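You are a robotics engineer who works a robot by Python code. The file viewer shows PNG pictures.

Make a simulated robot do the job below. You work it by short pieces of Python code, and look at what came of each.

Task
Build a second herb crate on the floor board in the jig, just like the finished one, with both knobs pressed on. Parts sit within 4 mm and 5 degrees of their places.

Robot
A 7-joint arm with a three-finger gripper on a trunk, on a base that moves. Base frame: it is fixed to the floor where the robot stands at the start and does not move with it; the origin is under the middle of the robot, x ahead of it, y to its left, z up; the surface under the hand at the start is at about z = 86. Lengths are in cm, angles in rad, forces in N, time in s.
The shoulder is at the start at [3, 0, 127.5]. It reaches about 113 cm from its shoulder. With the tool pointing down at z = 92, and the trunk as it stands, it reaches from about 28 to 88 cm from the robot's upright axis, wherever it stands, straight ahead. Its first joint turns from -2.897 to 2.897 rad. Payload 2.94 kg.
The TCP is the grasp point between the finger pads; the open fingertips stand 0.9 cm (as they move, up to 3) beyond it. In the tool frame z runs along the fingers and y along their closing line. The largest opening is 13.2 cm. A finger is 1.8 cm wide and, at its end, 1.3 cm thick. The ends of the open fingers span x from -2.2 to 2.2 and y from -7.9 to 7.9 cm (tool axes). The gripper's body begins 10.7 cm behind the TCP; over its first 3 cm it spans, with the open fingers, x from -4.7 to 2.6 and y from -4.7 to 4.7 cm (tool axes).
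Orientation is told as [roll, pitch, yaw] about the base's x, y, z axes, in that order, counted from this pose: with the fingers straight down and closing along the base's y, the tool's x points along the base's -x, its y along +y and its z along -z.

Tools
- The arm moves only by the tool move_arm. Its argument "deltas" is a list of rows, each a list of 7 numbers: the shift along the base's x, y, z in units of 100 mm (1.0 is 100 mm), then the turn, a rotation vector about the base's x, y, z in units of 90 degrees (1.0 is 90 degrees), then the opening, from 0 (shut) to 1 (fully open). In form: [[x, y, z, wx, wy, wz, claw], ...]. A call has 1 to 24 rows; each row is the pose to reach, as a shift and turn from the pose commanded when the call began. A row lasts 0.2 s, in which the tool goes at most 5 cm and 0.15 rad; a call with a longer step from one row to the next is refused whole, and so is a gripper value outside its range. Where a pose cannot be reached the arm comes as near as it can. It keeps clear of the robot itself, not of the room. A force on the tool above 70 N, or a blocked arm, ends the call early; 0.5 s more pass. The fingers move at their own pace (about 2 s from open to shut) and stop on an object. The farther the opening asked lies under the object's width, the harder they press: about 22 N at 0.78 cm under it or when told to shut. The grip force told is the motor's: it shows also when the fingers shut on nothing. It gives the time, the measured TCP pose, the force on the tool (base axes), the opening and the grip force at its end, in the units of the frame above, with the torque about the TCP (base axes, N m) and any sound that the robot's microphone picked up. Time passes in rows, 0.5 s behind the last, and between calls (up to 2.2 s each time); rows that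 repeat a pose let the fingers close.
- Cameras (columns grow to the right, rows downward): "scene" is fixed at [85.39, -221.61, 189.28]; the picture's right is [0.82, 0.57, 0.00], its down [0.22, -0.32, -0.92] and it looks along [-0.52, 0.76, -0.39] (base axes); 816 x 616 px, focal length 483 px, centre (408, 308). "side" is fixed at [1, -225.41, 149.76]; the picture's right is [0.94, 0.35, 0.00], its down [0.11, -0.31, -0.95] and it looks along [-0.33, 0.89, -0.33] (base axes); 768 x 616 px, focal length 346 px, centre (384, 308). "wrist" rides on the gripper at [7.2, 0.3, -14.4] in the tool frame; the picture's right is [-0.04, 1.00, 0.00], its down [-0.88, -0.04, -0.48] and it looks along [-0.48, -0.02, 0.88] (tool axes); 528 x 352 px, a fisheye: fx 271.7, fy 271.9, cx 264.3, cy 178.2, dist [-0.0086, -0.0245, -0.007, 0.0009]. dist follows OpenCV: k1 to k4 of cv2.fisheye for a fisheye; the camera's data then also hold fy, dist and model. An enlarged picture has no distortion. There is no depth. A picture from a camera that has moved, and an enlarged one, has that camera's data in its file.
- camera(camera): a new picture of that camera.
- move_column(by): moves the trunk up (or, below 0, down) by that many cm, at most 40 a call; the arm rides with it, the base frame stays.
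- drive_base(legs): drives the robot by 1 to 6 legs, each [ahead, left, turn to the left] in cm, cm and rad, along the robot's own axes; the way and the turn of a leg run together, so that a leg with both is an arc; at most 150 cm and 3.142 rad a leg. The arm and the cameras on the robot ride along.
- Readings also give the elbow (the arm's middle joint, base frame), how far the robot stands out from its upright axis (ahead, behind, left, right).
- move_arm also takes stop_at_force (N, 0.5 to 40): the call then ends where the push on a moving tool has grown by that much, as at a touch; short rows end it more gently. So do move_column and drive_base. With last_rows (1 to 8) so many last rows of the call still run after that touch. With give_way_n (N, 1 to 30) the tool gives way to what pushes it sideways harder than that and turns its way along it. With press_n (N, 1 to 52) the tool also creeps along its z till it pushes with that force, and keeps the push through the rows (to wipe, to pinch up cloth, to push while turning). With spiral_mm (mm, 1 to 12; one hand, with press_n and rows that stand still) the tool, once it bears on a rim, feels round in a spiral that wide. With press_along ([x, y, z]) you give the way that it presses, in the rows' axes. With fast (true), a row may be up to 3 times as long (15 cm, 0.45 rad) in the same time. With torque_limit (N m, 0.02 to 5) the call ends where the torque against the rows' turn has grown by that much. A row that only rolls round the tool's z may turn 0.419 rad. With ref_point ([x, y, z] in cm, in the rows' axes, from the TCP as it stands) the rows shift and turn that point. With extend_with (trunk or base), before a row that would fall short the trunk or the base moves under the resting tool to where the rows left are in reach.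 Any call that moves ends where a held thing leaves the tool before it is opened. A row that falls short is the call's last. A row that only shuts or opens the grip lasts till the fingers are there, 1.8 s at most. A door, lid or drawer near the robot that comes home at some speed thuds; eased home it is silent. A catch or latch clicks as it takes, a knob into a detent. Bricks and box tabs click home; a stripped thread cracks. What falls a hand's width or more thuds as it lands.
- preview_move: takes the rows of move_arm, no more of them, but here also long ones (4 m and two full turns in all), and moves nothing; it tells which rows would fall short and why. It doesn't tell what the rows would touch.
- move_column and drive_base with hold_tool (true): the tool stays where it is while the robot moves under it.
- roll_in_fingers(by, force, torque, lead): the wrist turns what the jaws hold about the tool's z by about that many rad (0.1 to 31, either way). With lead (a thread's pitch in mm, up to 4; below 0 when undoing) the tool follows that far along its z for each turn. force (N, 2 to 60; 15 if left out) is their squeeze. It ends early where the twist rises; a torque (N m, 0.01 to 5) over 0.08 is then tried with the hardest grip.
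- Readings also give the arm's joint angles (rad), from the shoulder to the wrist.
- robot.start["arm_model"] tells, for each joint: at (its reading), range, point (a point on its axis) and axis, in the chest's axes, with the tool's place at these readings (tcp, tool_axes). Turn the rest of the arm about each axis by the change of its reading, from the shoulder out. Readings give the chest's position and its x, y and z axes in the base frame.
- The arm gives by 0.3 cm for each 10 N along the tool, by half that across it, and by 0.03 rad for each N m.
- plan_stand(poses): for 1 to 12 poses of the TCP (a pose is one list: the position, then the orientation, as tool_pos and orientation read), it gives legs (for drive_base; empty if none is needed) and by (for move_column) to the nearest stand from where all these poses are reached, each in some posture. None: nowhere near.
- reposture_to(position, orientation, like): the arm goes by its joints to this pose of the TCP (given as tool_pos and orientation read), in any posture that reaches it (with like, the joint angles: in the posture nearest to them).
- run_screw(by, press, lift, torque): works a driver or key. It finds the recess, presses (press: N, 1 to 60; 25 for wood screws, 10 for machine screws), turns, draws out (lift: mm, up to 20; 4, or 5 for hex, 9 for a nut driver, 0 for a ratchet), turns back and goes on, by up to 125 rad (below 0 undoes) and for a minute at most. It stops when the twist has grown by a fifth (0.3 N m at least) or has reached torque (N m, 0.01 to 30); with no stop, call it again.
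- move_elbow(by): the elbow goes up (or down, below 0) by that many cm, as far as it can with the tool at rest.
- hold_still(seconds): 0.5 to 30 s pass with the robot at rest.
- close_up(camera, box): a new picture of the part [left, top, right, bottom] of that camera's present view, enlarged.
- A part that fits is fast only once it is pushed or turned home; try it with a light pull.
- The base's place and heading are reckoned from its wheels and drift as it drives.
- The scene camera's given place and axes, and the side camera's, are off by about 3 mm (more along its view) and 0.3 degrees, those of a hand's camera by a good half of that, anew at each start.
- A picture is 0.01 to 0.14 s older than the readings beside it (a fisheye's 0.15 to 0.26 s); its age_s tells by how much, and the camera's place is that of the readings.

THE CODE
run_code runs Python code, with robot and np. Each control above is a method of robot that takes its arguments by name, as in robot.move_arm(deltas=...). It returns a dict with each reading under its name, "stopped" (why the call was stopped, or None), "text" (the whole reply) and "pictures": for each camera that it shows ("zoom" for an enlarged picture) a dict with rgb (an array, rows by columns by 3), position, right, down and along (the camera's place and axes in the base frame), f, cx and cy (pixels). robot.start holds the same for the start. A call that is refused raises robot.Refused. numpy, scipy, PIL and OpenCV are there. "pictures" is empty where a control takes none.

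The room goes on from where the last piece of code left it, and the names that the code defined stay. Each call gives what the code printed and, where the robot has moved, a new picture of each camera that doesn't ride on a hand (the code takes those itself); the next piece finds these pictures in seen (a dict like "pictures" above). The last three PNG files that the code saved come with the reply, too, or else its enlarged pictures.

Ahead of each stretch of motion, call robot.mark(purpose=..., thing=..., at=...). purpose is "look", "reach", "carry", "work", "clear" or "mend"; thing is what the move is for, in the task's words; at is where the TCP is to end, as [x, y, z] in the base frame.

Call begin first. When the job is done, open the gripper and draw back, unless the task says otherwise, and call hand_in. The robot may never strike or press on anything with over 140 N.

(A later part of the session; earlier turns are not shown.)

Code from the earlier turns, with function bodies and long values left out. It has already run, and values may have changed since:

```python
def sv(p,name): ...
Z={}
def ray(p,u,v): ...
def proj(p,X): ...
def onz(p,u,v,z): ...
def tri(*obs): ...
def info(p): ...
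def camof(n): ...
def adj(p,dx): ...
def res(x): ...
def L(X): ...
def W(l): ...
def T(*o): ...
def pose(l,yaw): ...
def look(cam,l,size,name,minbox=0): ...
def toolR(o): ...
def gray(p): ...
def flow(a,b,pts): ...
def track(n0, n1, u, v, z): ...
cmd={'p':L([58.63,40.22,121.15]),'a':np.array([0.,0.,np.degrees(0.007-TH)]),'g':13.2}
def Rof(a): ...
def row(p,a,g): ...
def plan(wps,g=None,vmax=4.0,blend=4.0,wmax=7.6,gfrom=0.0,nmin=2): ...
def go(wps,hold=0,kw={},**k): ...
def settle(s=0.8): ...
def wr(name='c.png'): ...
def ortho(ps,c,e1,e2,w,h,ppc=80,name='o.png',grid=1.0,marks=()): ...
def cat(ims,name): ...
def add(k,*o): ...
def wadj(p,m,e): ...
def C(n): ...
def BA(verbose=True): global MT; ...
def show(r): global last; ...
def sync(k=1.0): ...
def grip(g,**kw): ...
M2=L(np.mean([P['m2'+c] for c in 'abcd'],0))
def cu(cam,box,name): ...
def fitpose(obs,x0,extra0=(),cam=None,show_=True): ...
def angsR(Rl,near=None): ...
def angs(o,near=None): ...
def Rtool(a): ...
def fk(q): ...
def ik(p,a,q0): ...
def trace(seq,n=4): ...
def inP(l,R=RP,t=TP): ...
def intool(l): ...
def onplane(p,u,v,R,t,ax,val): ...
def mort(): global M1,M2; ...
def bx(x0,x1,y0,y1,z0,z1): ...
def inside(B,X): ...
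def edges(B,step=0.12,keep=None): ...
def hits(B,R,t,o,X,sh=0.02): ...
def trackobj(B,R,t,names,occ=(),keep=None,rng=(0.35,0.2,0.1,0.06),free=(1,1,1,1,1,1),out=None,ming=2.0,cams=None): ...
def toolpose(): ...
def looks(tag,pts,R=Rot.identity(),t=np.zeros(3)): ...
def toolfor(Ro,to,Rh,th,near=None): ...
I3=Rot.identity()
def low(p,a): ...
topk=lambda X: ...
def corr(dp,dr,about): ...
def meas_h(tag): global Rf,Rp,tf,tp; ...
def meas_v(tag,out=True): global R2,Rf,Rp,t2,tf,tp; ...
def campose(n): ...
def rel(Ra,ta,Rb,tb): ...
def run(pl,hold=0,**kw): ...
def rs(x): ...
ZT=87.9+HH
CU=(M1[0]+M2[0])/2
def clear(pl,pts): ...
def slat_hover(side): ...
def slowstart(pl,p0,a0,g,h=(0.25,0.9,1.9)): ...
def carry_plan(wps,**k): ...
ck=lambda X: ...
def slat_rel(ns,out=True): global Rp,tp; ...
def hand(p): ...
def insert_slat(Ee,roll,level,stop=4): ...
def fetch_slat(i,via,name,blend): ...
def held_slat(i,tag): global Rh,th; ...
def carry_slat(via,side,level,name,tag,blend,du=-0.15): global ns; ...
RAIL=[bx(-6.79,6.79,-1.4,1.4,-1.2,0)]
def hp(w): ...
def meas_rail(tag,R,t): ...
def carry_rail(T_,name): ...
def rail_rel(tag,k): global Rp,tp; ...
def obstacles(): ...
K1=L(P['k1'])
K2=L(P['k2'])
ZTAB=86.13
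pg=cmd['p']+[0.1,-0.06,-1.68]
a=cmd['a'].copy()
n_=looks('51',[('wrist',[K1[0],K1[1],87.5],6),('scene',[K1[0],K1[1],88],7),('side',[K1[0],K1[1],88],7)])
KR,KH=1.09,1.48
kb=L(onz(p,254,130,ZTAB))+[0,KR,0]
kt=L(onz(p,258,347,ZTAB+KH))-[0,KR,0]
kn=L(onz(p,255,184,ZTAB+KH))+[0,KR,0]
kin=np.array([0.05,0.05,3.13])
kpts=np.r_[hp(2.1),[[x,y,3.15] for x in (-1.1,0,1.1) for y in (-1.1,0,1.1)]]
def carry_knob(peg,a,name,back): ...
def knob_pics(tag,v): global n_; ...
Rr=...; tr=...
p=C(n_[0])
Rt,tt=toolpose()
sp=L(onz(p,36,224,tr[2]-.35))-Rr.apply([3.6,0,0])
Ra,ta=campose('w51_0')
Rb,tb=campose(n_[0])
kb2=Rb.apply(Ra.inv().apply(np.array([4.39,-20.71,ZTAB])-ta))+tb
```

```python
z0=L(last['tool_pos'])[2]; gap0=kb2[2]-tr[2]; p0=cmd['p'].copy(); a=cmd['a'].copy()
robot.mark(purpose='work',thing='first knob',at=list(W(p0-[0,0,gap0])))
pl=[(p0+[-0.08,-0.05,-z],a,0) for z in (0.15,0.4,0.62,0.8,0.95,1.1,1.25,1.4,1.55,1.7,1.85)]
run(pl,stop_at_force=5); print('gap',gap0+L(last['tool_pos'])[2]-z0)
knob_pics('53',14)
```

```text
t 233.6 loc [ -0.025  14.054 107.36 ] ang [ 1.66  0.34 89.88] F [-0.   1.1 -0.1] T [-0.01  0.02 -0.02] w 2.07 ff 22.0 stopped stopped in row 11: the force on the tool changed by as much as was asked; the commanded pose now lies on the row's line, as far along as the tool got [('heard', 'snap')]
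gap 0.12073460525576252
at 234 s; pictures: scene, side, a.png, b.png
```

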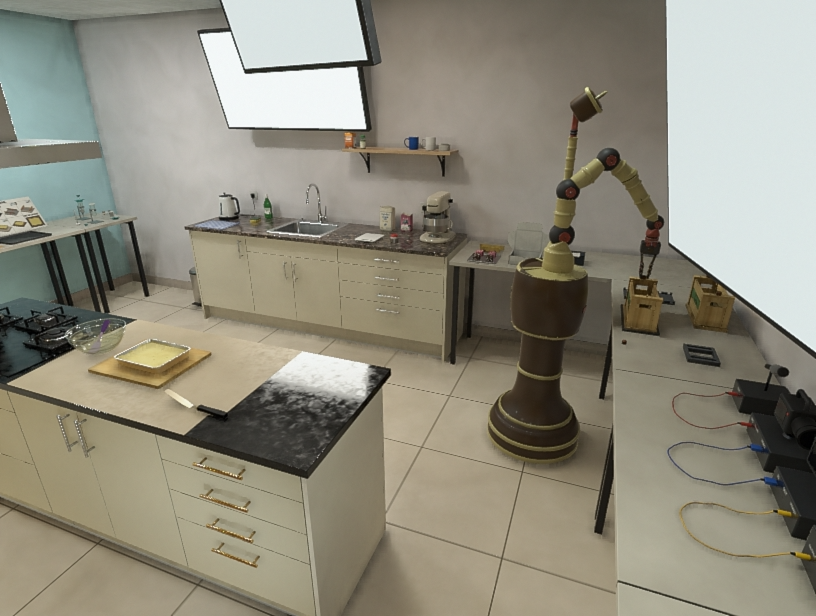

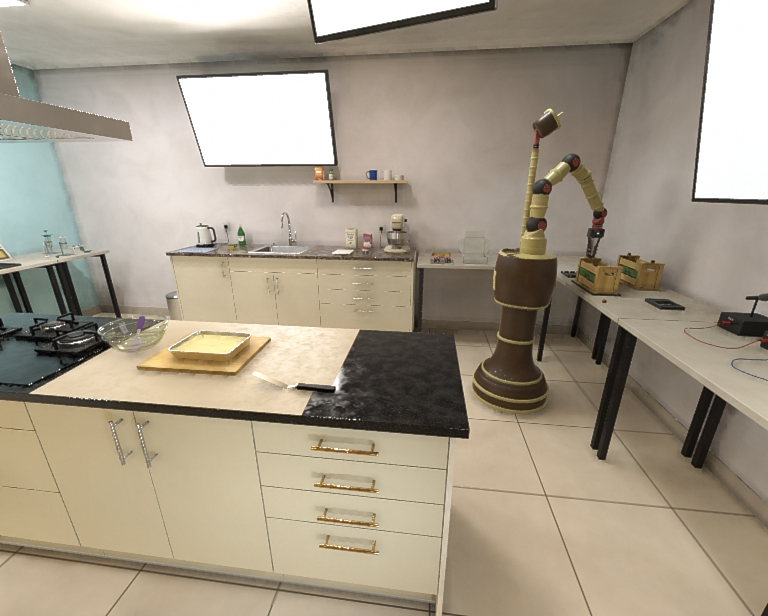

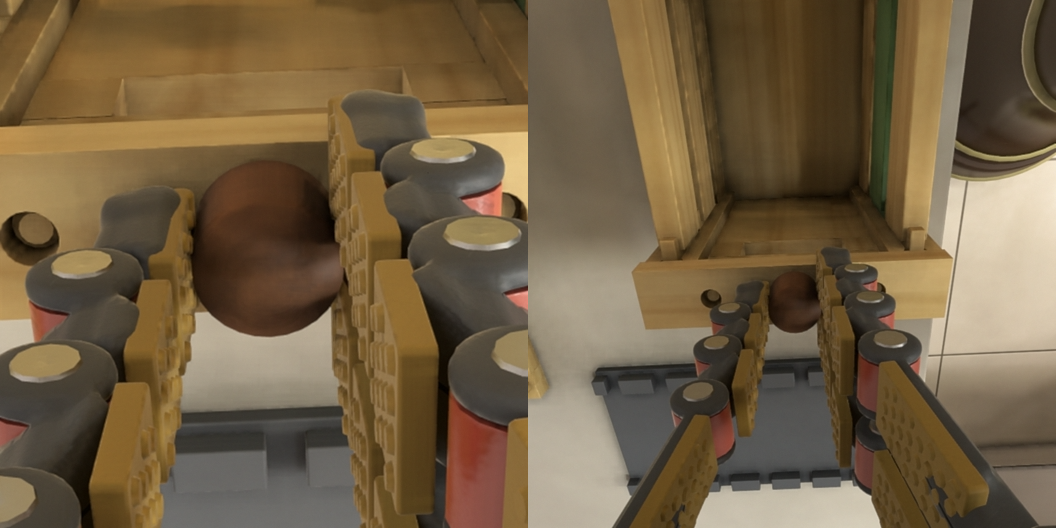

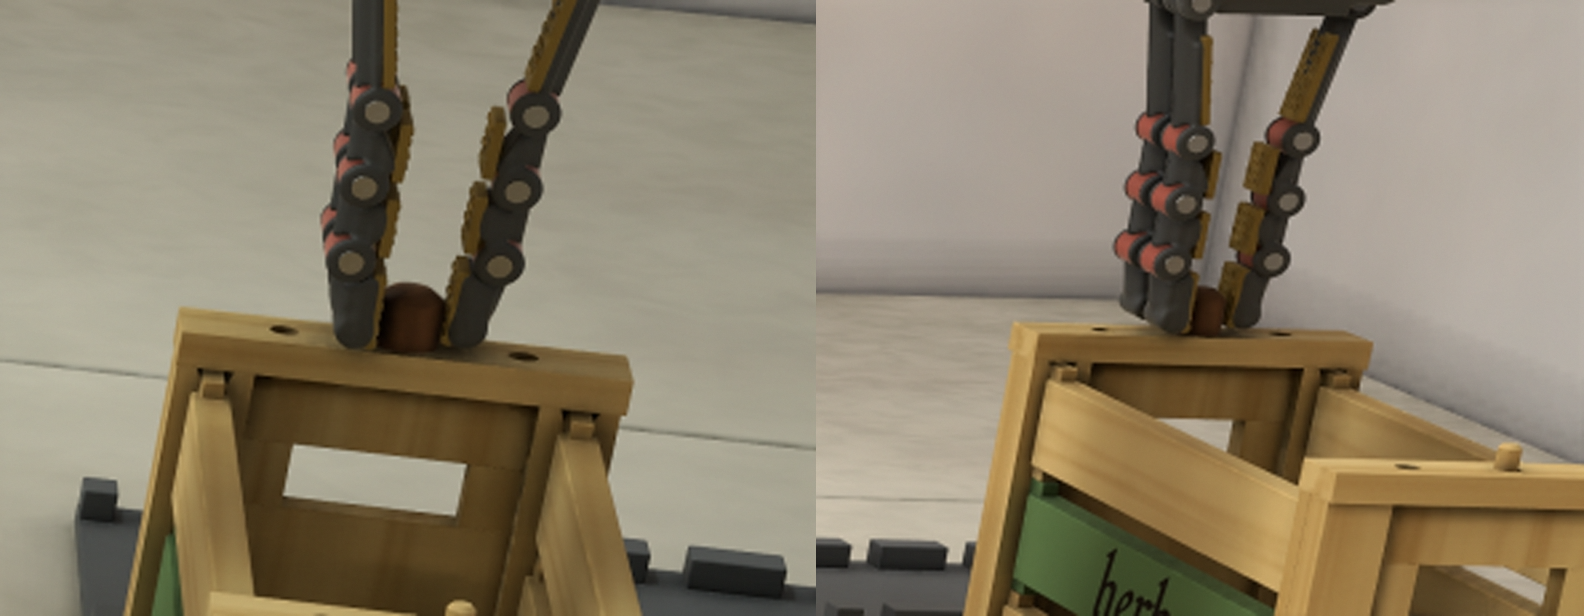

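```python
p0=cmd['p'].copy(); a=cmd['a'].copy()
run([(p0-[0,0,z],a,0) for z in (0.15,0.3,0.42,0.54,0.66,0.78)],stop_at_force=15)
settle(0.6); zs0=L(last['tool_pos'])[2]; look('scene',[0,14,103],8,'s54a')
p1=cmd['p'].copy()
run([(p1+[0,0,z],a,0) for z in (0.15,0.3)],stop_at_force=6); settle(1.0); look('scene',[0,14,103],8,'s54b')
def rise(na,nb,pts):
    uv=np.array([proj(C(na),W(q)) for q in pts]); f=flow(Z[na],Z[nb],uv); up=np.array([proj(C(na),W(np.array(q)+[0,0,1])) for q in pts])-uv
    return (f*up).sum(1)/(up*up).sum(1)
print('hand',L(last['tool_pos'])[2]-zs0,'rail holes, handle corners',rise('s54a','s54b',[[-3.7,14.1,104.2],[3.5,14.1,104.2],[-2.8,13.5,100.4],[2.6,13.5,100.4]]))
cat(['s54a','s54b'],'a.png')
```

```text
t 235.3 loc [ -0.015  14.011 107.35 ] ang [ 1.66  0.34 89.82] F [-0.7 -0.5  2.4] T [ 0.    0.02 -0.05] w 2.07 ff 22.1 stopped stopped in row 6: the force on the tool changed by as much as was asked; the commanded pose now lies on the row's line, as far along as the tool got []
t 235.9 loc [ -0.027  14.003 107.34 ] ang [ 1.66  0.34 89.82] F [-1.  -0.6  3.1] T [-0.01  0.03 -0.01] w 2.07 ff 21.7 stopped None []
   meanF [-1.677 -0.274  2.6  ] cmd [ -0.18   13.948 107.35 ] [ 1.5  0.  90. ]
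t 236.6 loc [ -0.156  14.064 107.59 ] ang [ 1.66  0.23 89.88] F [ 0.5  0.2 -2.2] T [ 0.02 -0.09 -0.01] w 2.07 ff 21.5 stopped None []
t 237.6 loc [ -0.147  14.062 107.6  ] ang [ 1.66  0.23 89.88] F [-0.1 -0.3 -0.5] T [ 0.02 -0.   -0.03] w 2.07 ff 22.0 stopped None []
   meanF [ 0.055  0.192 -1.72 ] cmd [ -0.18   13.948 107.65 ] [ 1.5  0.  90. ]
hand 0.2599999999999909 rail holes, handle corners [0.185 0.188 0.186 0.187]
at 238 s; pictures: scene, side, a.png
```

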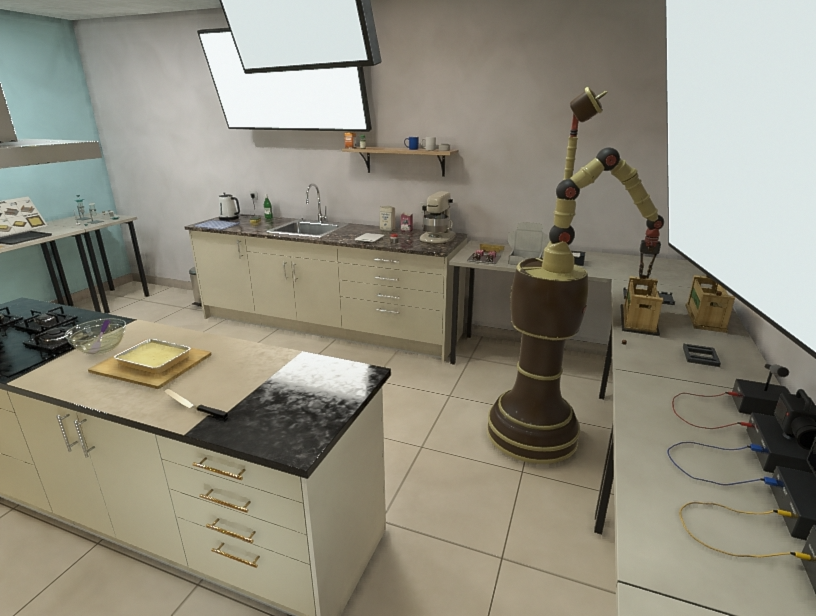

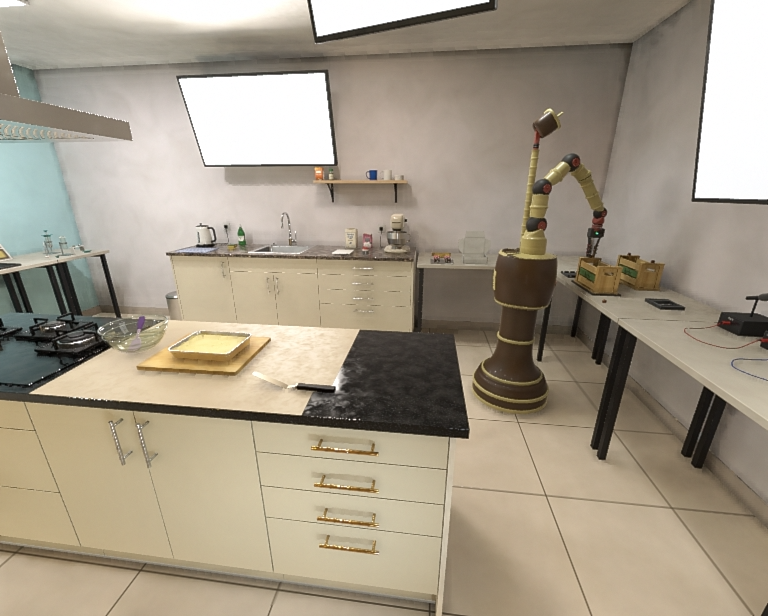

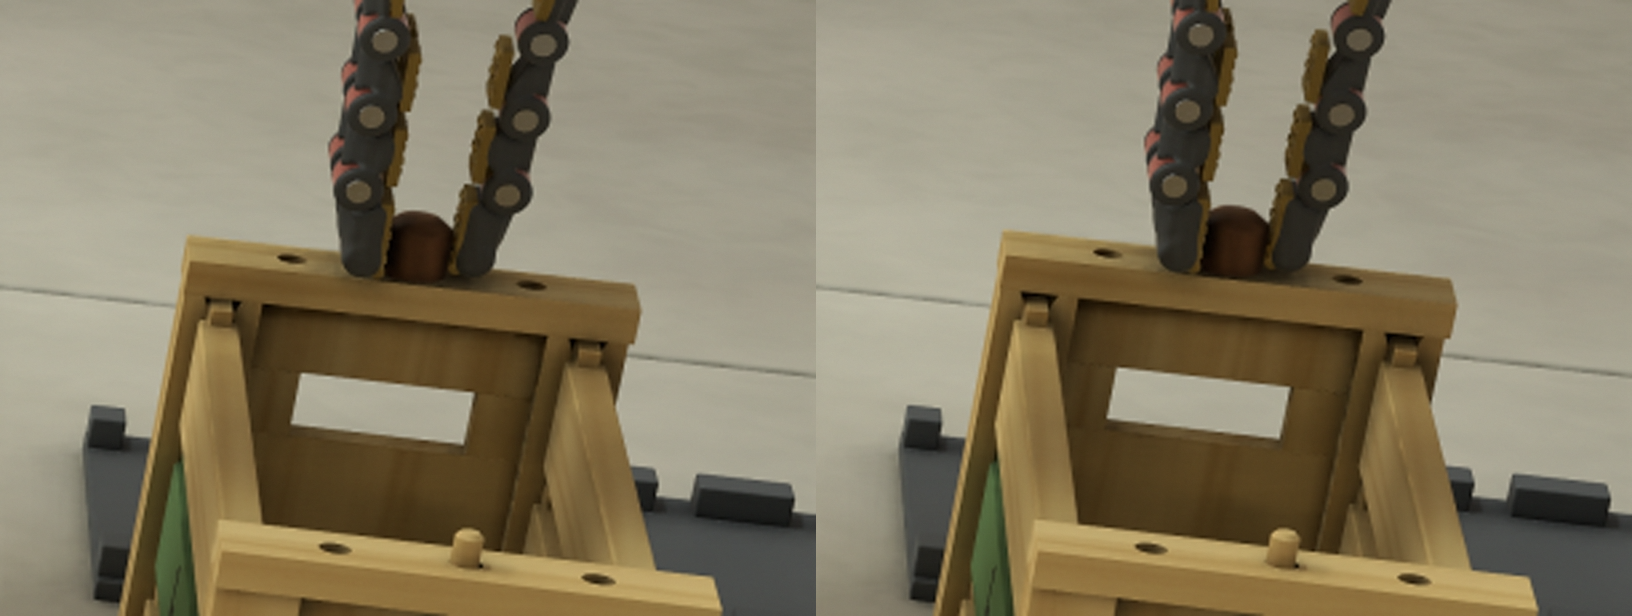

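```python
a=cmd['a'].copy(); pd=p1+[0.05,0,0.03]
run([(p1+[0.03,0,0.15],a,0),(pd,a,0),(pd,a,0),(pd,a,4.6)])
p0=cmd['p'].copy()
robot.mark(purpose='reach',thing='second knob',at=list(W([-7.9,-31.5,89.25])))
pl=plan([([p0[0],p0[1],112],None),([-7.9,-31.5,110.5],[0,0,90]),([-7.9,-31.5,90.9],None)],g=4.6,blend=[2.2,9]); cl=clear(pl,hp(4.6)); print(len(pl),cl); assert min(cl[1:])>1.2
run(pl); settle()
n_=looks('55',[('wrist',[K2[0],K2[1],87.5],7),('scene',[K2[0],K2[1],88],7),('side',[0,0,97],26)]); cat(n_[:2],'a.png'); sv(Z[n_[2]],'b.png')
```

```text
t 239.5 loc [ -0.063  14.114 107.4  ] ang [ 1.49  0.28 89.94] F [-0.3 -0.1  0. ] T [ 0.    0.01 -0.01] w 4.57 ff 0.1 stopped None []
19 [1.3, 3.6, 4.2, 5.8, 5.7, 5.6, 5.4, 3.6, 3.1, 3.2, 4.7, 7.5, 10.5, 12.7, 13.6, 12.5, 11.5, 11.4, 11.4]
t 244.5 loc [ -7.767 -31.697  90.89 ] ang [ 0.29  0.11 89.82] F [-0.7  0.4 -0.4] T [-0.03  0.02 -0.02] w 4.57 ff 0.0 stopped None []
t 245.3 loc [ -7.762 -31.718  90.89 ] ang [ 0.23  0.11 89.99] F [ 1.1 -0.3  0.2] T [ 0.03 -0.03 -0.02] w 4.57 ff 0.0 stopped None []
   meanF [ 0.364 -0.024 -0.09 ] cmd [ -7.9 -31.5  90.9] [ 0.  0. 90.]
at 245 s; pictures: scene, side, a.png, b.png
```

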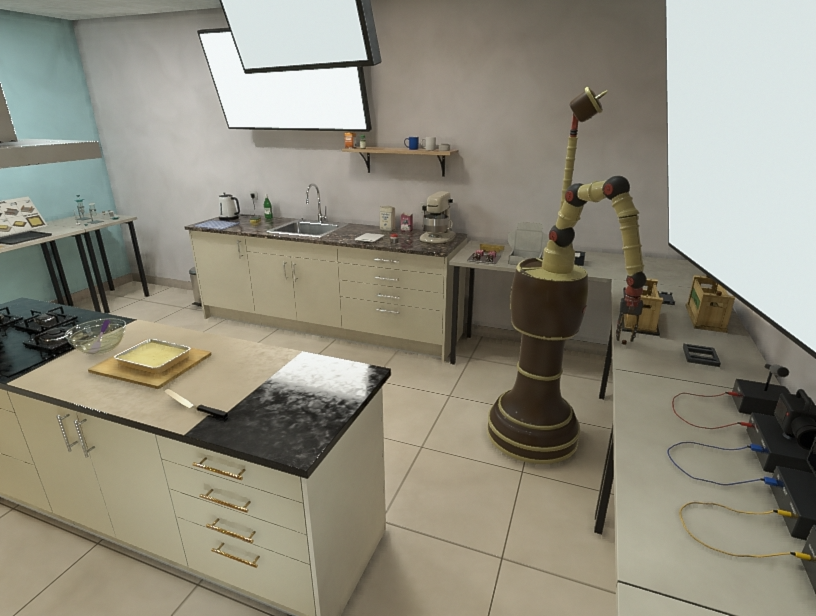

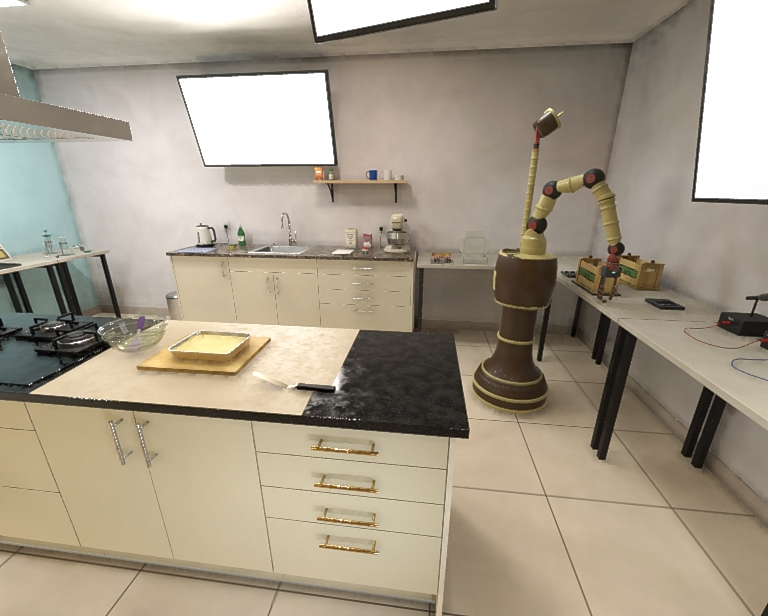

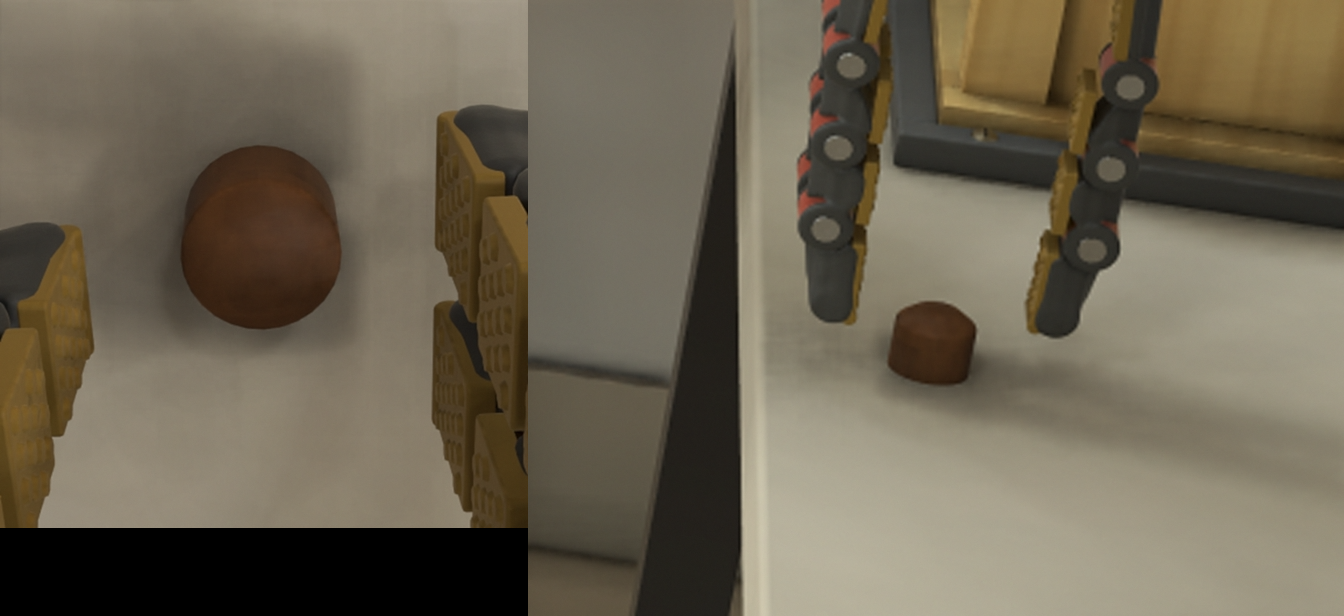

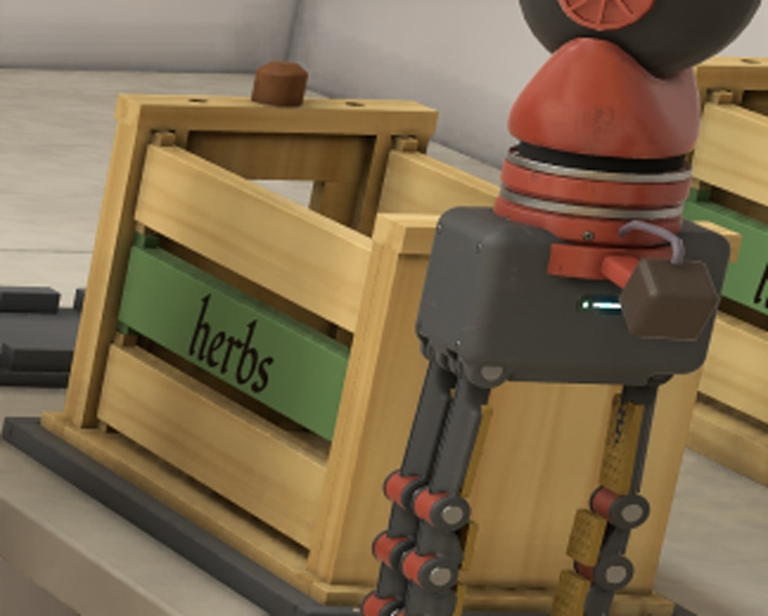

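```python
p=C('w55_0'); Rt,tt=toolpose()
kc=(L(onz(p,182,252,ZTAB+KH))+L(onz(p,341,250,ZTAB+KH)))/2; kc[1]=(L(onz(p,260,145,ZTAB))[1]+L(onz(p,262,329,ZTAB+KH))[1])/2
f1,f2=onplane(p,438,115,Rt,tt,2,2.78),onplane(p,80,228,Rt,tt,2,2.78); print(kc,f1,f2)
bias=np.array([(f1[0]-2.19+f2[0]-.9)/2,(f1[1]+f2[1])/2,0]); d=kc-(tt+Rt.apply(bias+[0,0.04,2.2])); d[2]=0; print(bias,d)
assert np.linalg.norm(d)<0.5
off=tt-cmd['p']; off[2]=0
pg=cmd['p']+d+0.4*off; pg[2]=89.22; a=cmd['a'].copy()
run(plan([(pg,a)],vmax=0.7)+[(pg,a,4.6),(pg,a,0)]); settle(0.5)
n_=looks('56',[('wrist',[K2[0],K2[1],87.5],6),('scene',[K2[0],K2[1],88],7)]); cat(n_[:2],'a.png')
```

```text
[ -7.989 -31.723  87.61 ] [2.006 2.517 2.78 ] [ 0.724 -2.113  2.78 ]
[-0.18   0.202  0.   ] [ 0.02  -0.193  0.   ]
t 247.5 loc [ -7.573 -31.876  89.16 ] ang [ 0.23  0.23 89.82] F [ 0.2 -0.3  0.2] T [ 0.01 -0.01  0.01] w 2.07 ff 21.7 stopped None []
t 248.0 loc [ -7.583 -31.873  89.16 ] ang [ 0.23  0.23 89.82] F [ 0.2  0.7 -0.2] T [-0.01 -0.01 -0.03] w 2.07 ff 21.5 stopped None []
   meanF [-0.137 -0.101  0.46 ] cmd [ -7.825 -31.781  89.22 ] [ 0.  0. 90.]
at 248 s; pictures: scene, side, a.png
```

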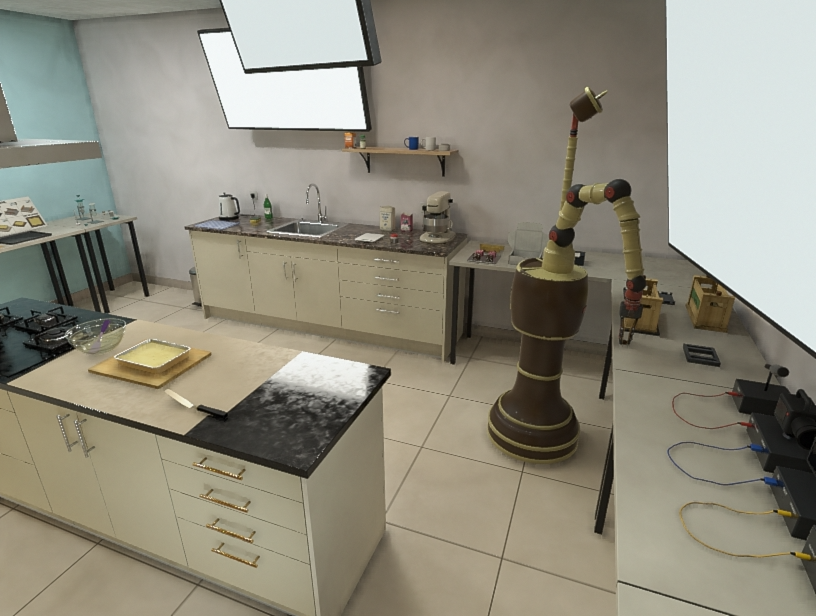

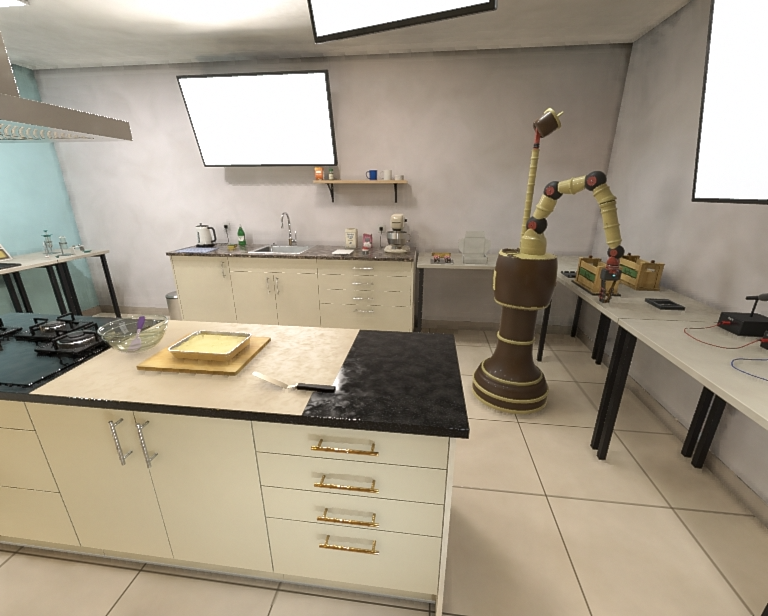

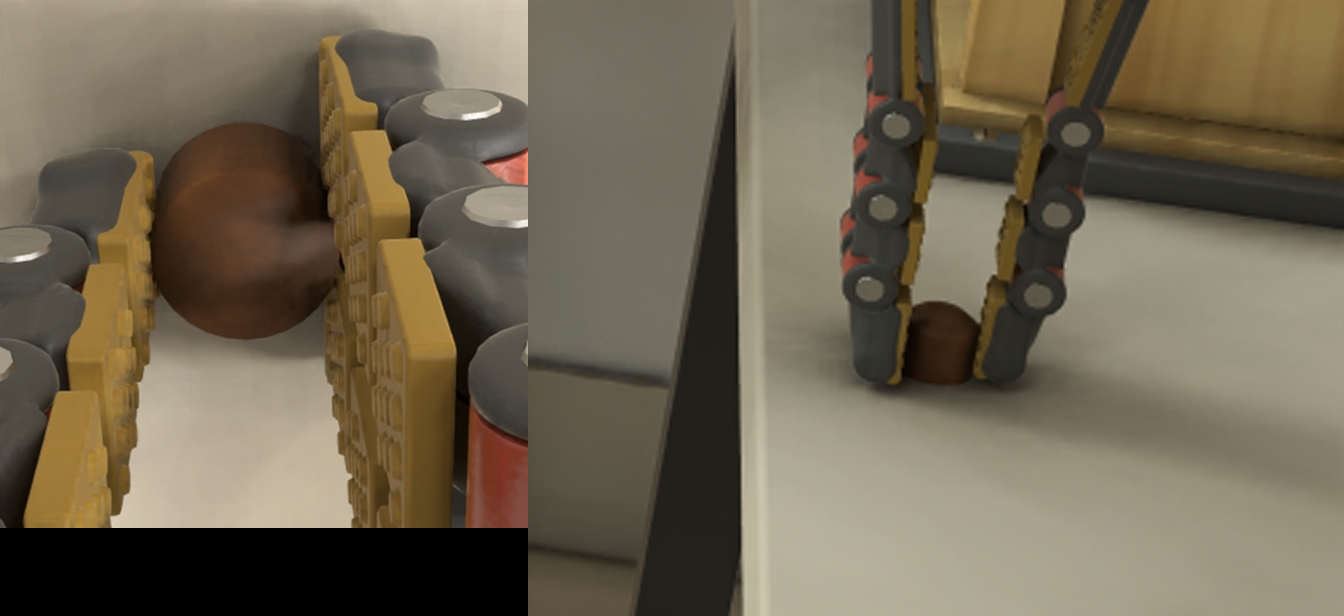

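```python
p=C('w56_0'); kb=L(onz(p,244,123,ZTAB))+[0,KR,0]; kt=L(onz(p,246,339,ZTAB+KH))-[0,KR,0]; kl=L(onz(p,152,250,ZTAB+KH))-[KR,0,0]; print(kb,kt,kl)
kb=np.array([(kb[0]+kt[0]+2*kl[0])/4,(kb[1]+kt[1])/2,ZTAB]); print(intool(kb))
kin=np.array([-0.02,0.08,3.03])
def carry_knob(peg,a,name):
    pf=np.array([peg[0],peg[1],ZT+2.19+0.65])-Rtool(a).apply(kin); p0=cmd['p'].copy()
    pl=carry_plan([([p0[0],p0[1],111.5],None),(pf+[0,0,2.8],a),(pf,a)],vmax=3.4,blend=[12,2.5]); cl=clear(pl,kpts); print(len(pl),cl); assert min(cl[:-2])>1.0
    robot.mark(purpose='carry',thing=name,at=list(W(pf-[0,0,0.7])))
    r=run(pl); assert not r['stopped']; settle(1.0)
carry_knob([-0.22,-14.0],[0,0,90],'second knob'); knob_pics('57',-14)
```

```text
[ -7.882 -31.677  86.13 ] [ -7.799 -31.698  87.61 ] [ -7.861 -31.817  87.61 ]
[-0.173  0.257  3.032]
16 [11.7, 11.7, 11.7, 11.7, 12.1, 13.3, 13.7, 12.9, 11.5, 9.7, 7.6, 5.6, 3.8, 3.1, 1.3, 0.5]
t 252.3 loc [  0.01  -13.954 108.81 ] ang [ 0.23  0.23 89.82] F [ 0.  -0.4 -0.6] T [-0.01  0.01  0.  ] w 2.07 ff 22.3 stopped None []
t 253.3 loc [  0.027 -13.968 108.81 ] ang [ 0.12  0.23 89.82] F [0.7 0.8 0.5] T [-0.03  0.02 -0.05] w 2.07 ff 21.6 stopped None []
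   meanF [-0.092  0.176 -0.04 ] cmd [ -0.14 -14.02 108.85] [ 0.  0. 90.]
at 253 s; pictures: scene, side, a.png, b.png
```

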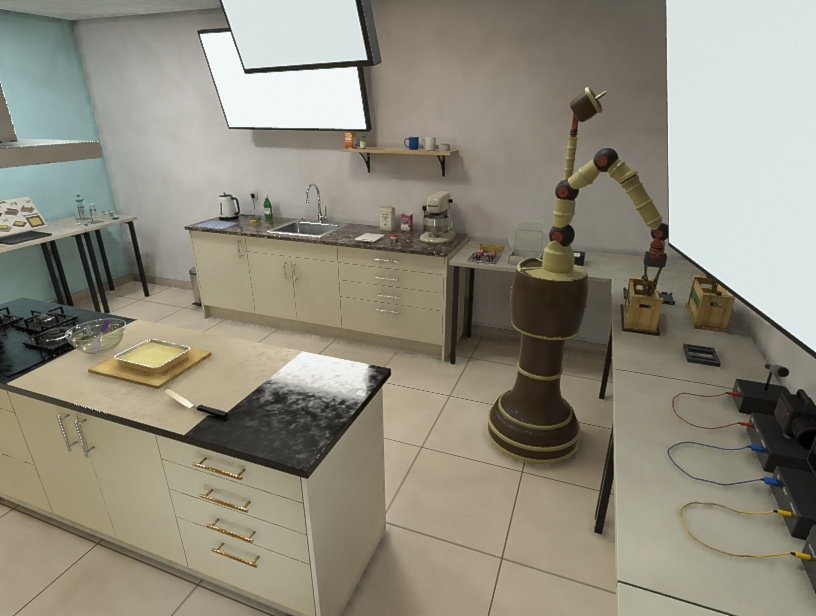

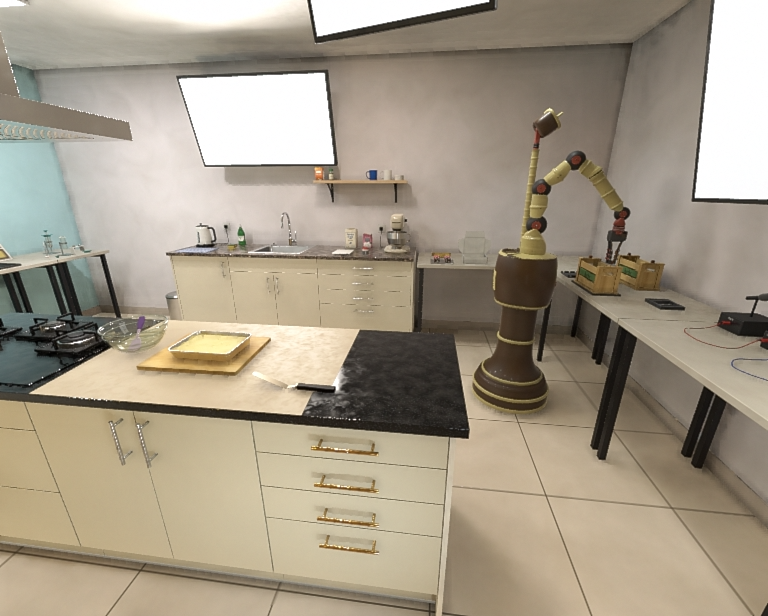

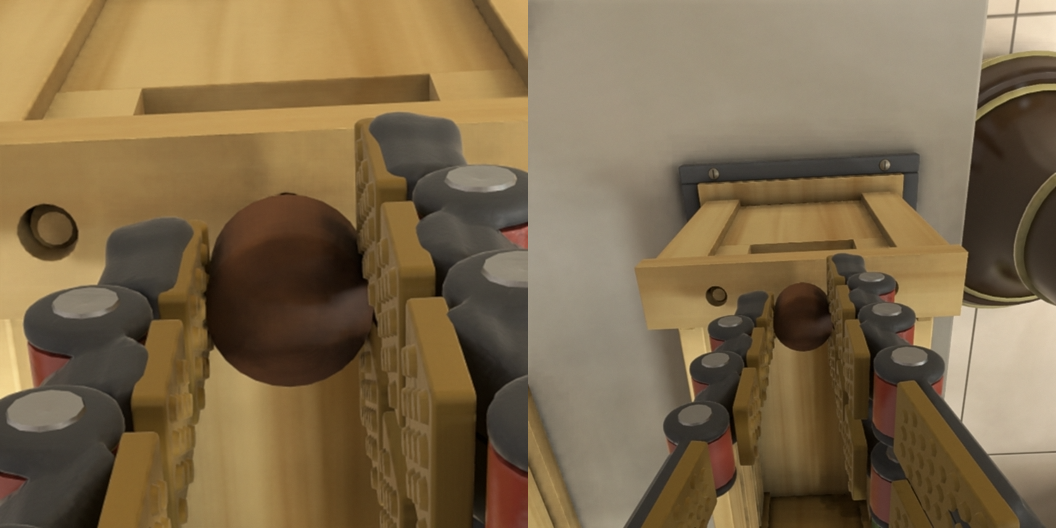

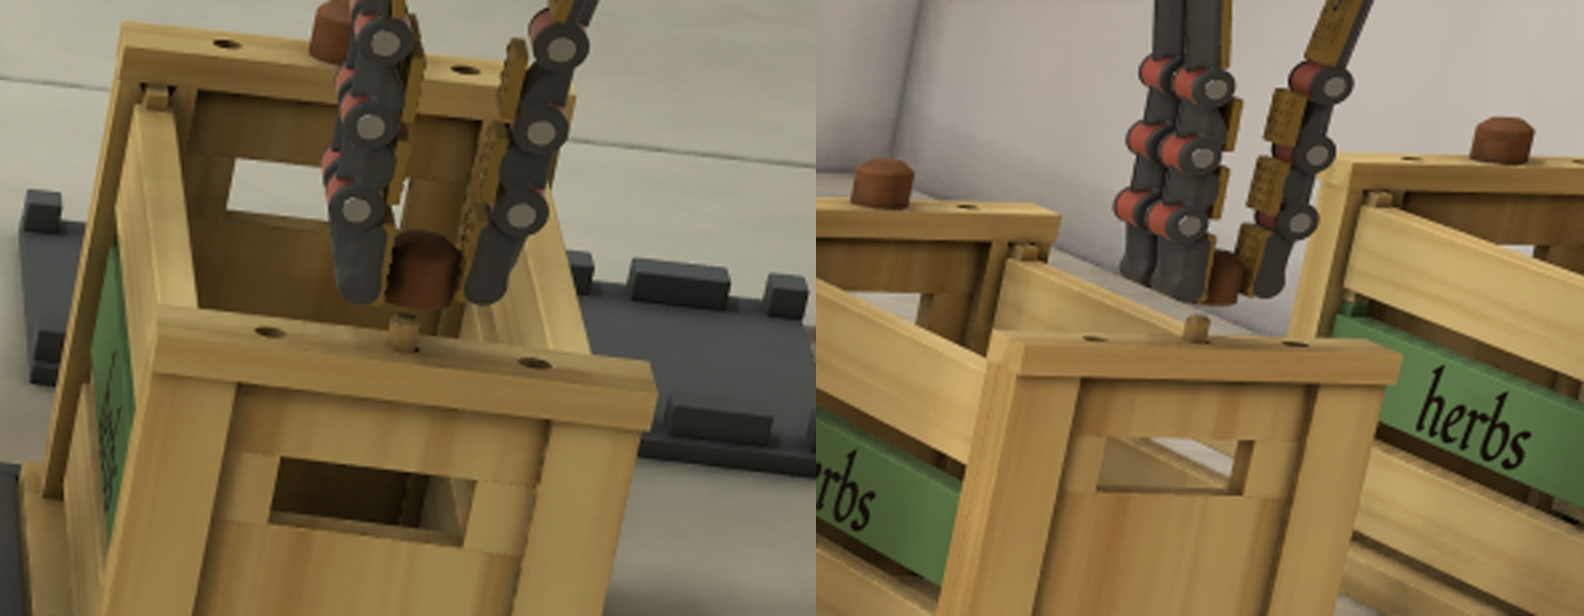

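```python
Rr,tr=trackobj(RAIL,I3,np.array([CU,-13.95,ZT+1.2]),[n_[0],n_[3]],occ=[([bx(-1.2,1.2,-1.2,1.2,0,2)],I3,np.array([-.1,-13.9,105.8]))],rng=(.2,.1,.06),free=(0,0,1,1,1,1),keep=topk); print(np.degrees(Rr.as_rotvec()),tr)
p=C(n_[0]); Rt,tt=toolpose()
sp=L(onz(p,54,227,tr[2]-.35))-Rr.apply([3.6,0,0]); print('peg',sp)
Ra,ta=campose('w56_0'); Rb,tb=campose(n_[0]); kb2=Rb.apply(Ra.inv().apply(kb-ta))+tb; print('carried',kb2)
print('knob',L(onz(p,288,194,kb2[2]))+[0,KR,0],L(onz(p,292,386,kb2[2]+KH))-[0,KR,0],L(onz(p,205,306,kb2[2]+KH))-[KR,0,0])
e=kb2-sp; e[2]=0; off=tt-cmd['p']; off[2]=0; print('err',e,'off',off); assert np.linalg.norm(e)<0.35
z0=tt[2]; gap0=kb2[2]-tr[2]; p0=cmd['p'].copy(); a=cmd['a'].copy(); d=-e+0.25*off
robot.mark(purpose='work',thing='second knob',at=list(W(p0-[0,0,gap0])))
pl=[(p0+d+[0,0,-z],a,0) for z in np.r_[0.15,0.35,np.arange(0.52,gap0+0.2,0.15)]]
run(pl,stop_at_force=5); print('gap',gap0+L(last['tool_pos'])[2]-z0)
knob_pics('58',-14)
```

```text
fit: n [19, 99] med 0.12
[0.    0.    0.095] [ -0.37  -13.969 104.305]
peg [ -0.402 -13.938 103.955]
carried [ -0.404 -13.907 105.947]
knob [ -0.432 -13.909 105.947] [ -0.378 -13.917 107.427] [ -0.392 -14.053 107.427]
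err [-0.002  0.031  0.   ] off [0.167 0.052 0.   ]
t 256.3 loc [  0.056 -14.108 107.36 ] ang [ 0.12  0.23 89.82] F [-1.6  0.3  1. ] T [-0.02 -0.01  0.  ] w 2.07 ff 21.9 stopped stopped in row 11: the force on the tool changed by as much as was asked; the commanded pose now lies on the row's line, as far along as the tool got [('heard', 'snap')]
gap 0.19162700364076102
at 256 s; pictures: scene, side, a.png, b.png
```

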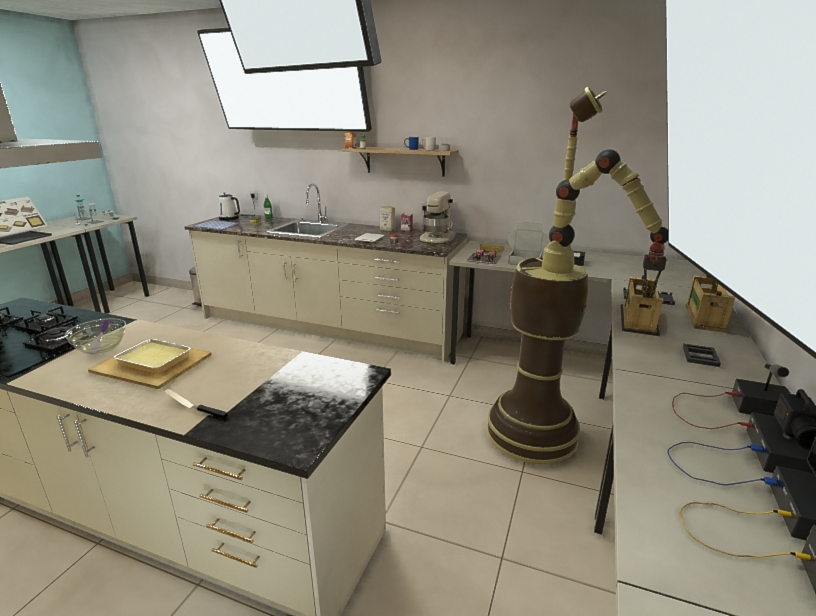

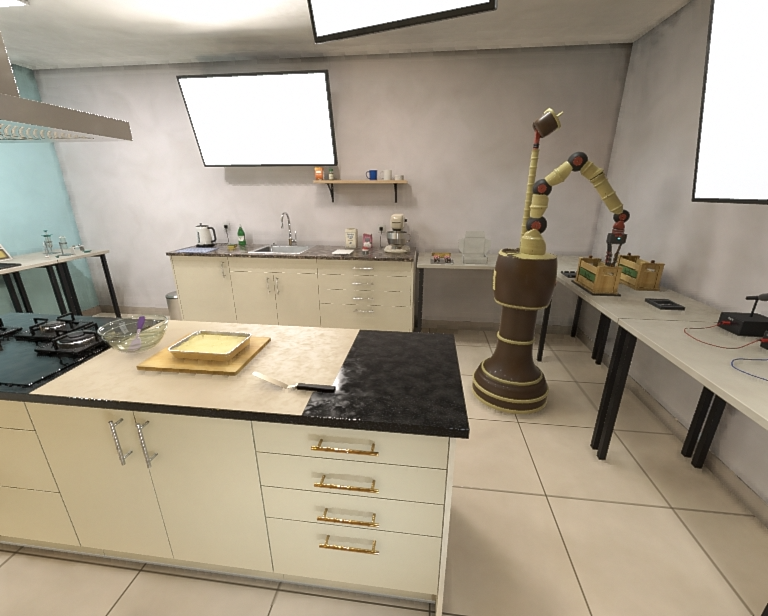

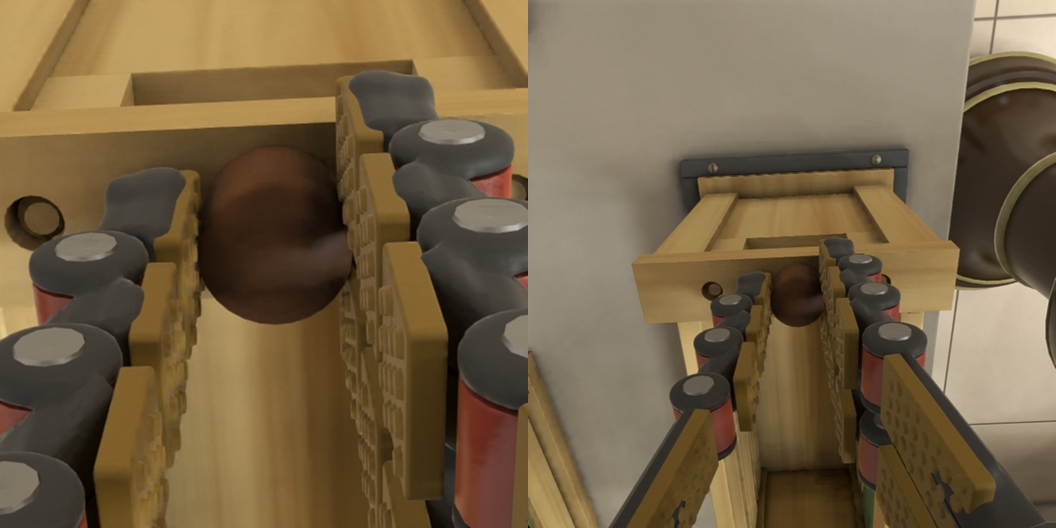

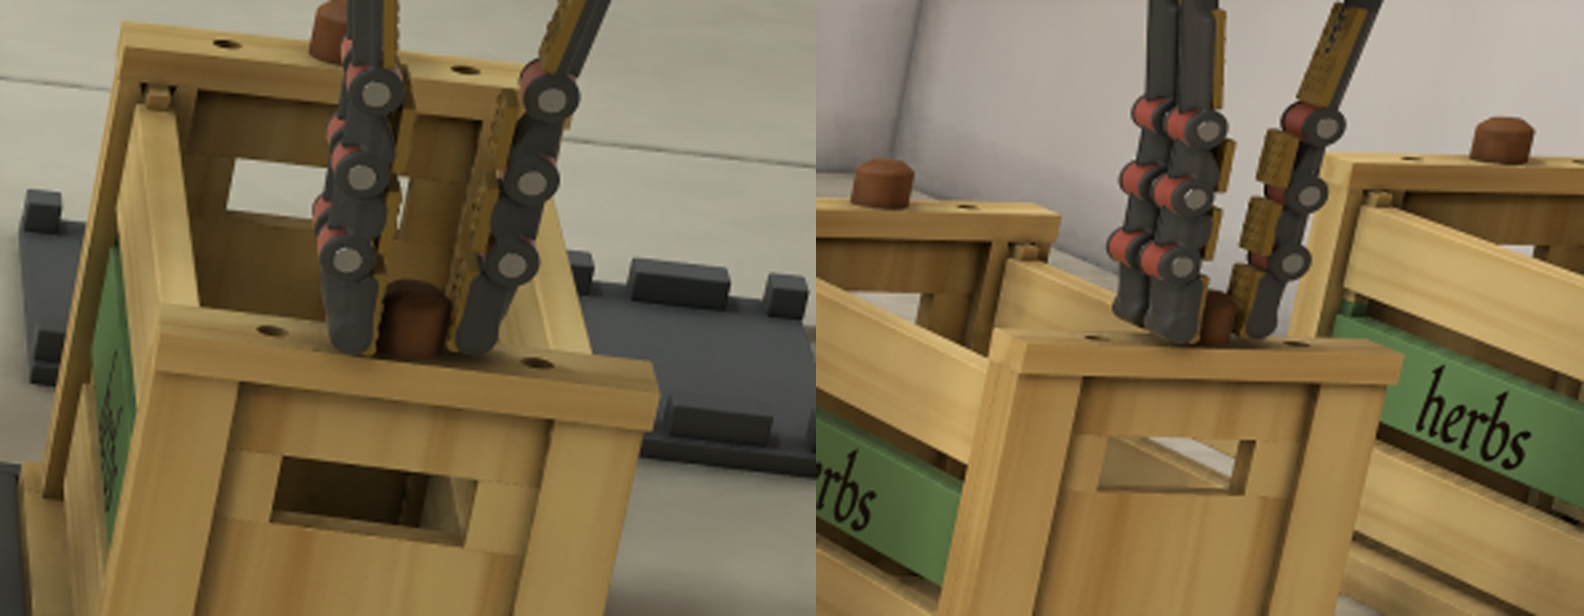

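```python
p0=cmd['p']+[-0.08,0,0]; a=cmd['a'].copy()
run([(p0-[0,0,z],a,0) for z in (0.15,0.3,0.42,0.54,0.66,0.78)],stop_at_force=15)
settle(0.6); zs0=L(last['tool_pos'])[2]; look('scene',[0,-14,103],8,'s59a')
p1=cmd['p'].copy(); p1[2]=max(p1[2],zs0)
run([(p1+[0,0,z],a,0) for z in (0.15,0.3)],stop_at_force=6 if last['mean force'][2]<4 else 25); settle(1.0); look('scene',[0,-14,103],8,'s59b')
print('hand',L(last['tool_pos'])[2]-zs0,'rail holes, handle corners',rise('s59a','s59b',[[-3.7,-13.9,104.2],[3.5,-13.9,104.2],[-2.8,-14.5,100.4],[2.6,-14.5,100.4]]))
cat(['s59a','s59b'],'a.png')
```

```text
t 258.2 loc [ -0.027 -14.068 107.29 ] ang [ 0.11  0.11 89.82] F [-0.7 -0.3  1.5] T [ 0.02 -0.11  0.01] w 2.07 ff 21.5 stopped stopped in row 6: the force on the tool changed by as much as was asked; the commanded pose now lies on the row's line, as far along as the tool got []
t 258.8 loc [ -0.051 -14.083 107.28 ] ang [ 0.11 -0.06 89.93] F [0.5 0.8 1.2] T [-0.01 -0.08  0.  ] w 2.07 ff 22.0 stopped None []
   meanF [-0.338 -0.085  1.25 ] cmd [ -0.177 -14.038 107.29 ] [ 0.  0. 90.]
t 259.5 loc [ -0.154 -13.997 107.42 ] ang [ 0.11  0.06 89.93] F [ 1.2  0.7 -2.8] T [-0.02 -0.04 -0.03] w 2.07 ff 21.7 stopped None []
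t 260.5 loc [ -0.154 -13.997 107.41 ] ang [ 0.11  0.06 89.93] F [ 0.2 -0.4 -0.7] T [ 0.03 -0.04 -0.01] w 2.07 ff 21.7 stopped None []
   meanF [-0.014 -0.058 -1.63 ] cmd [ -0.177 -14.038 107.59 ] [ 0.  0. 90.]
hand 0.12999999999999545 rail holes, handle corners [0.223 0.198 0.219 0.195]
at 261 s; pictures: scene, side, a.png
```

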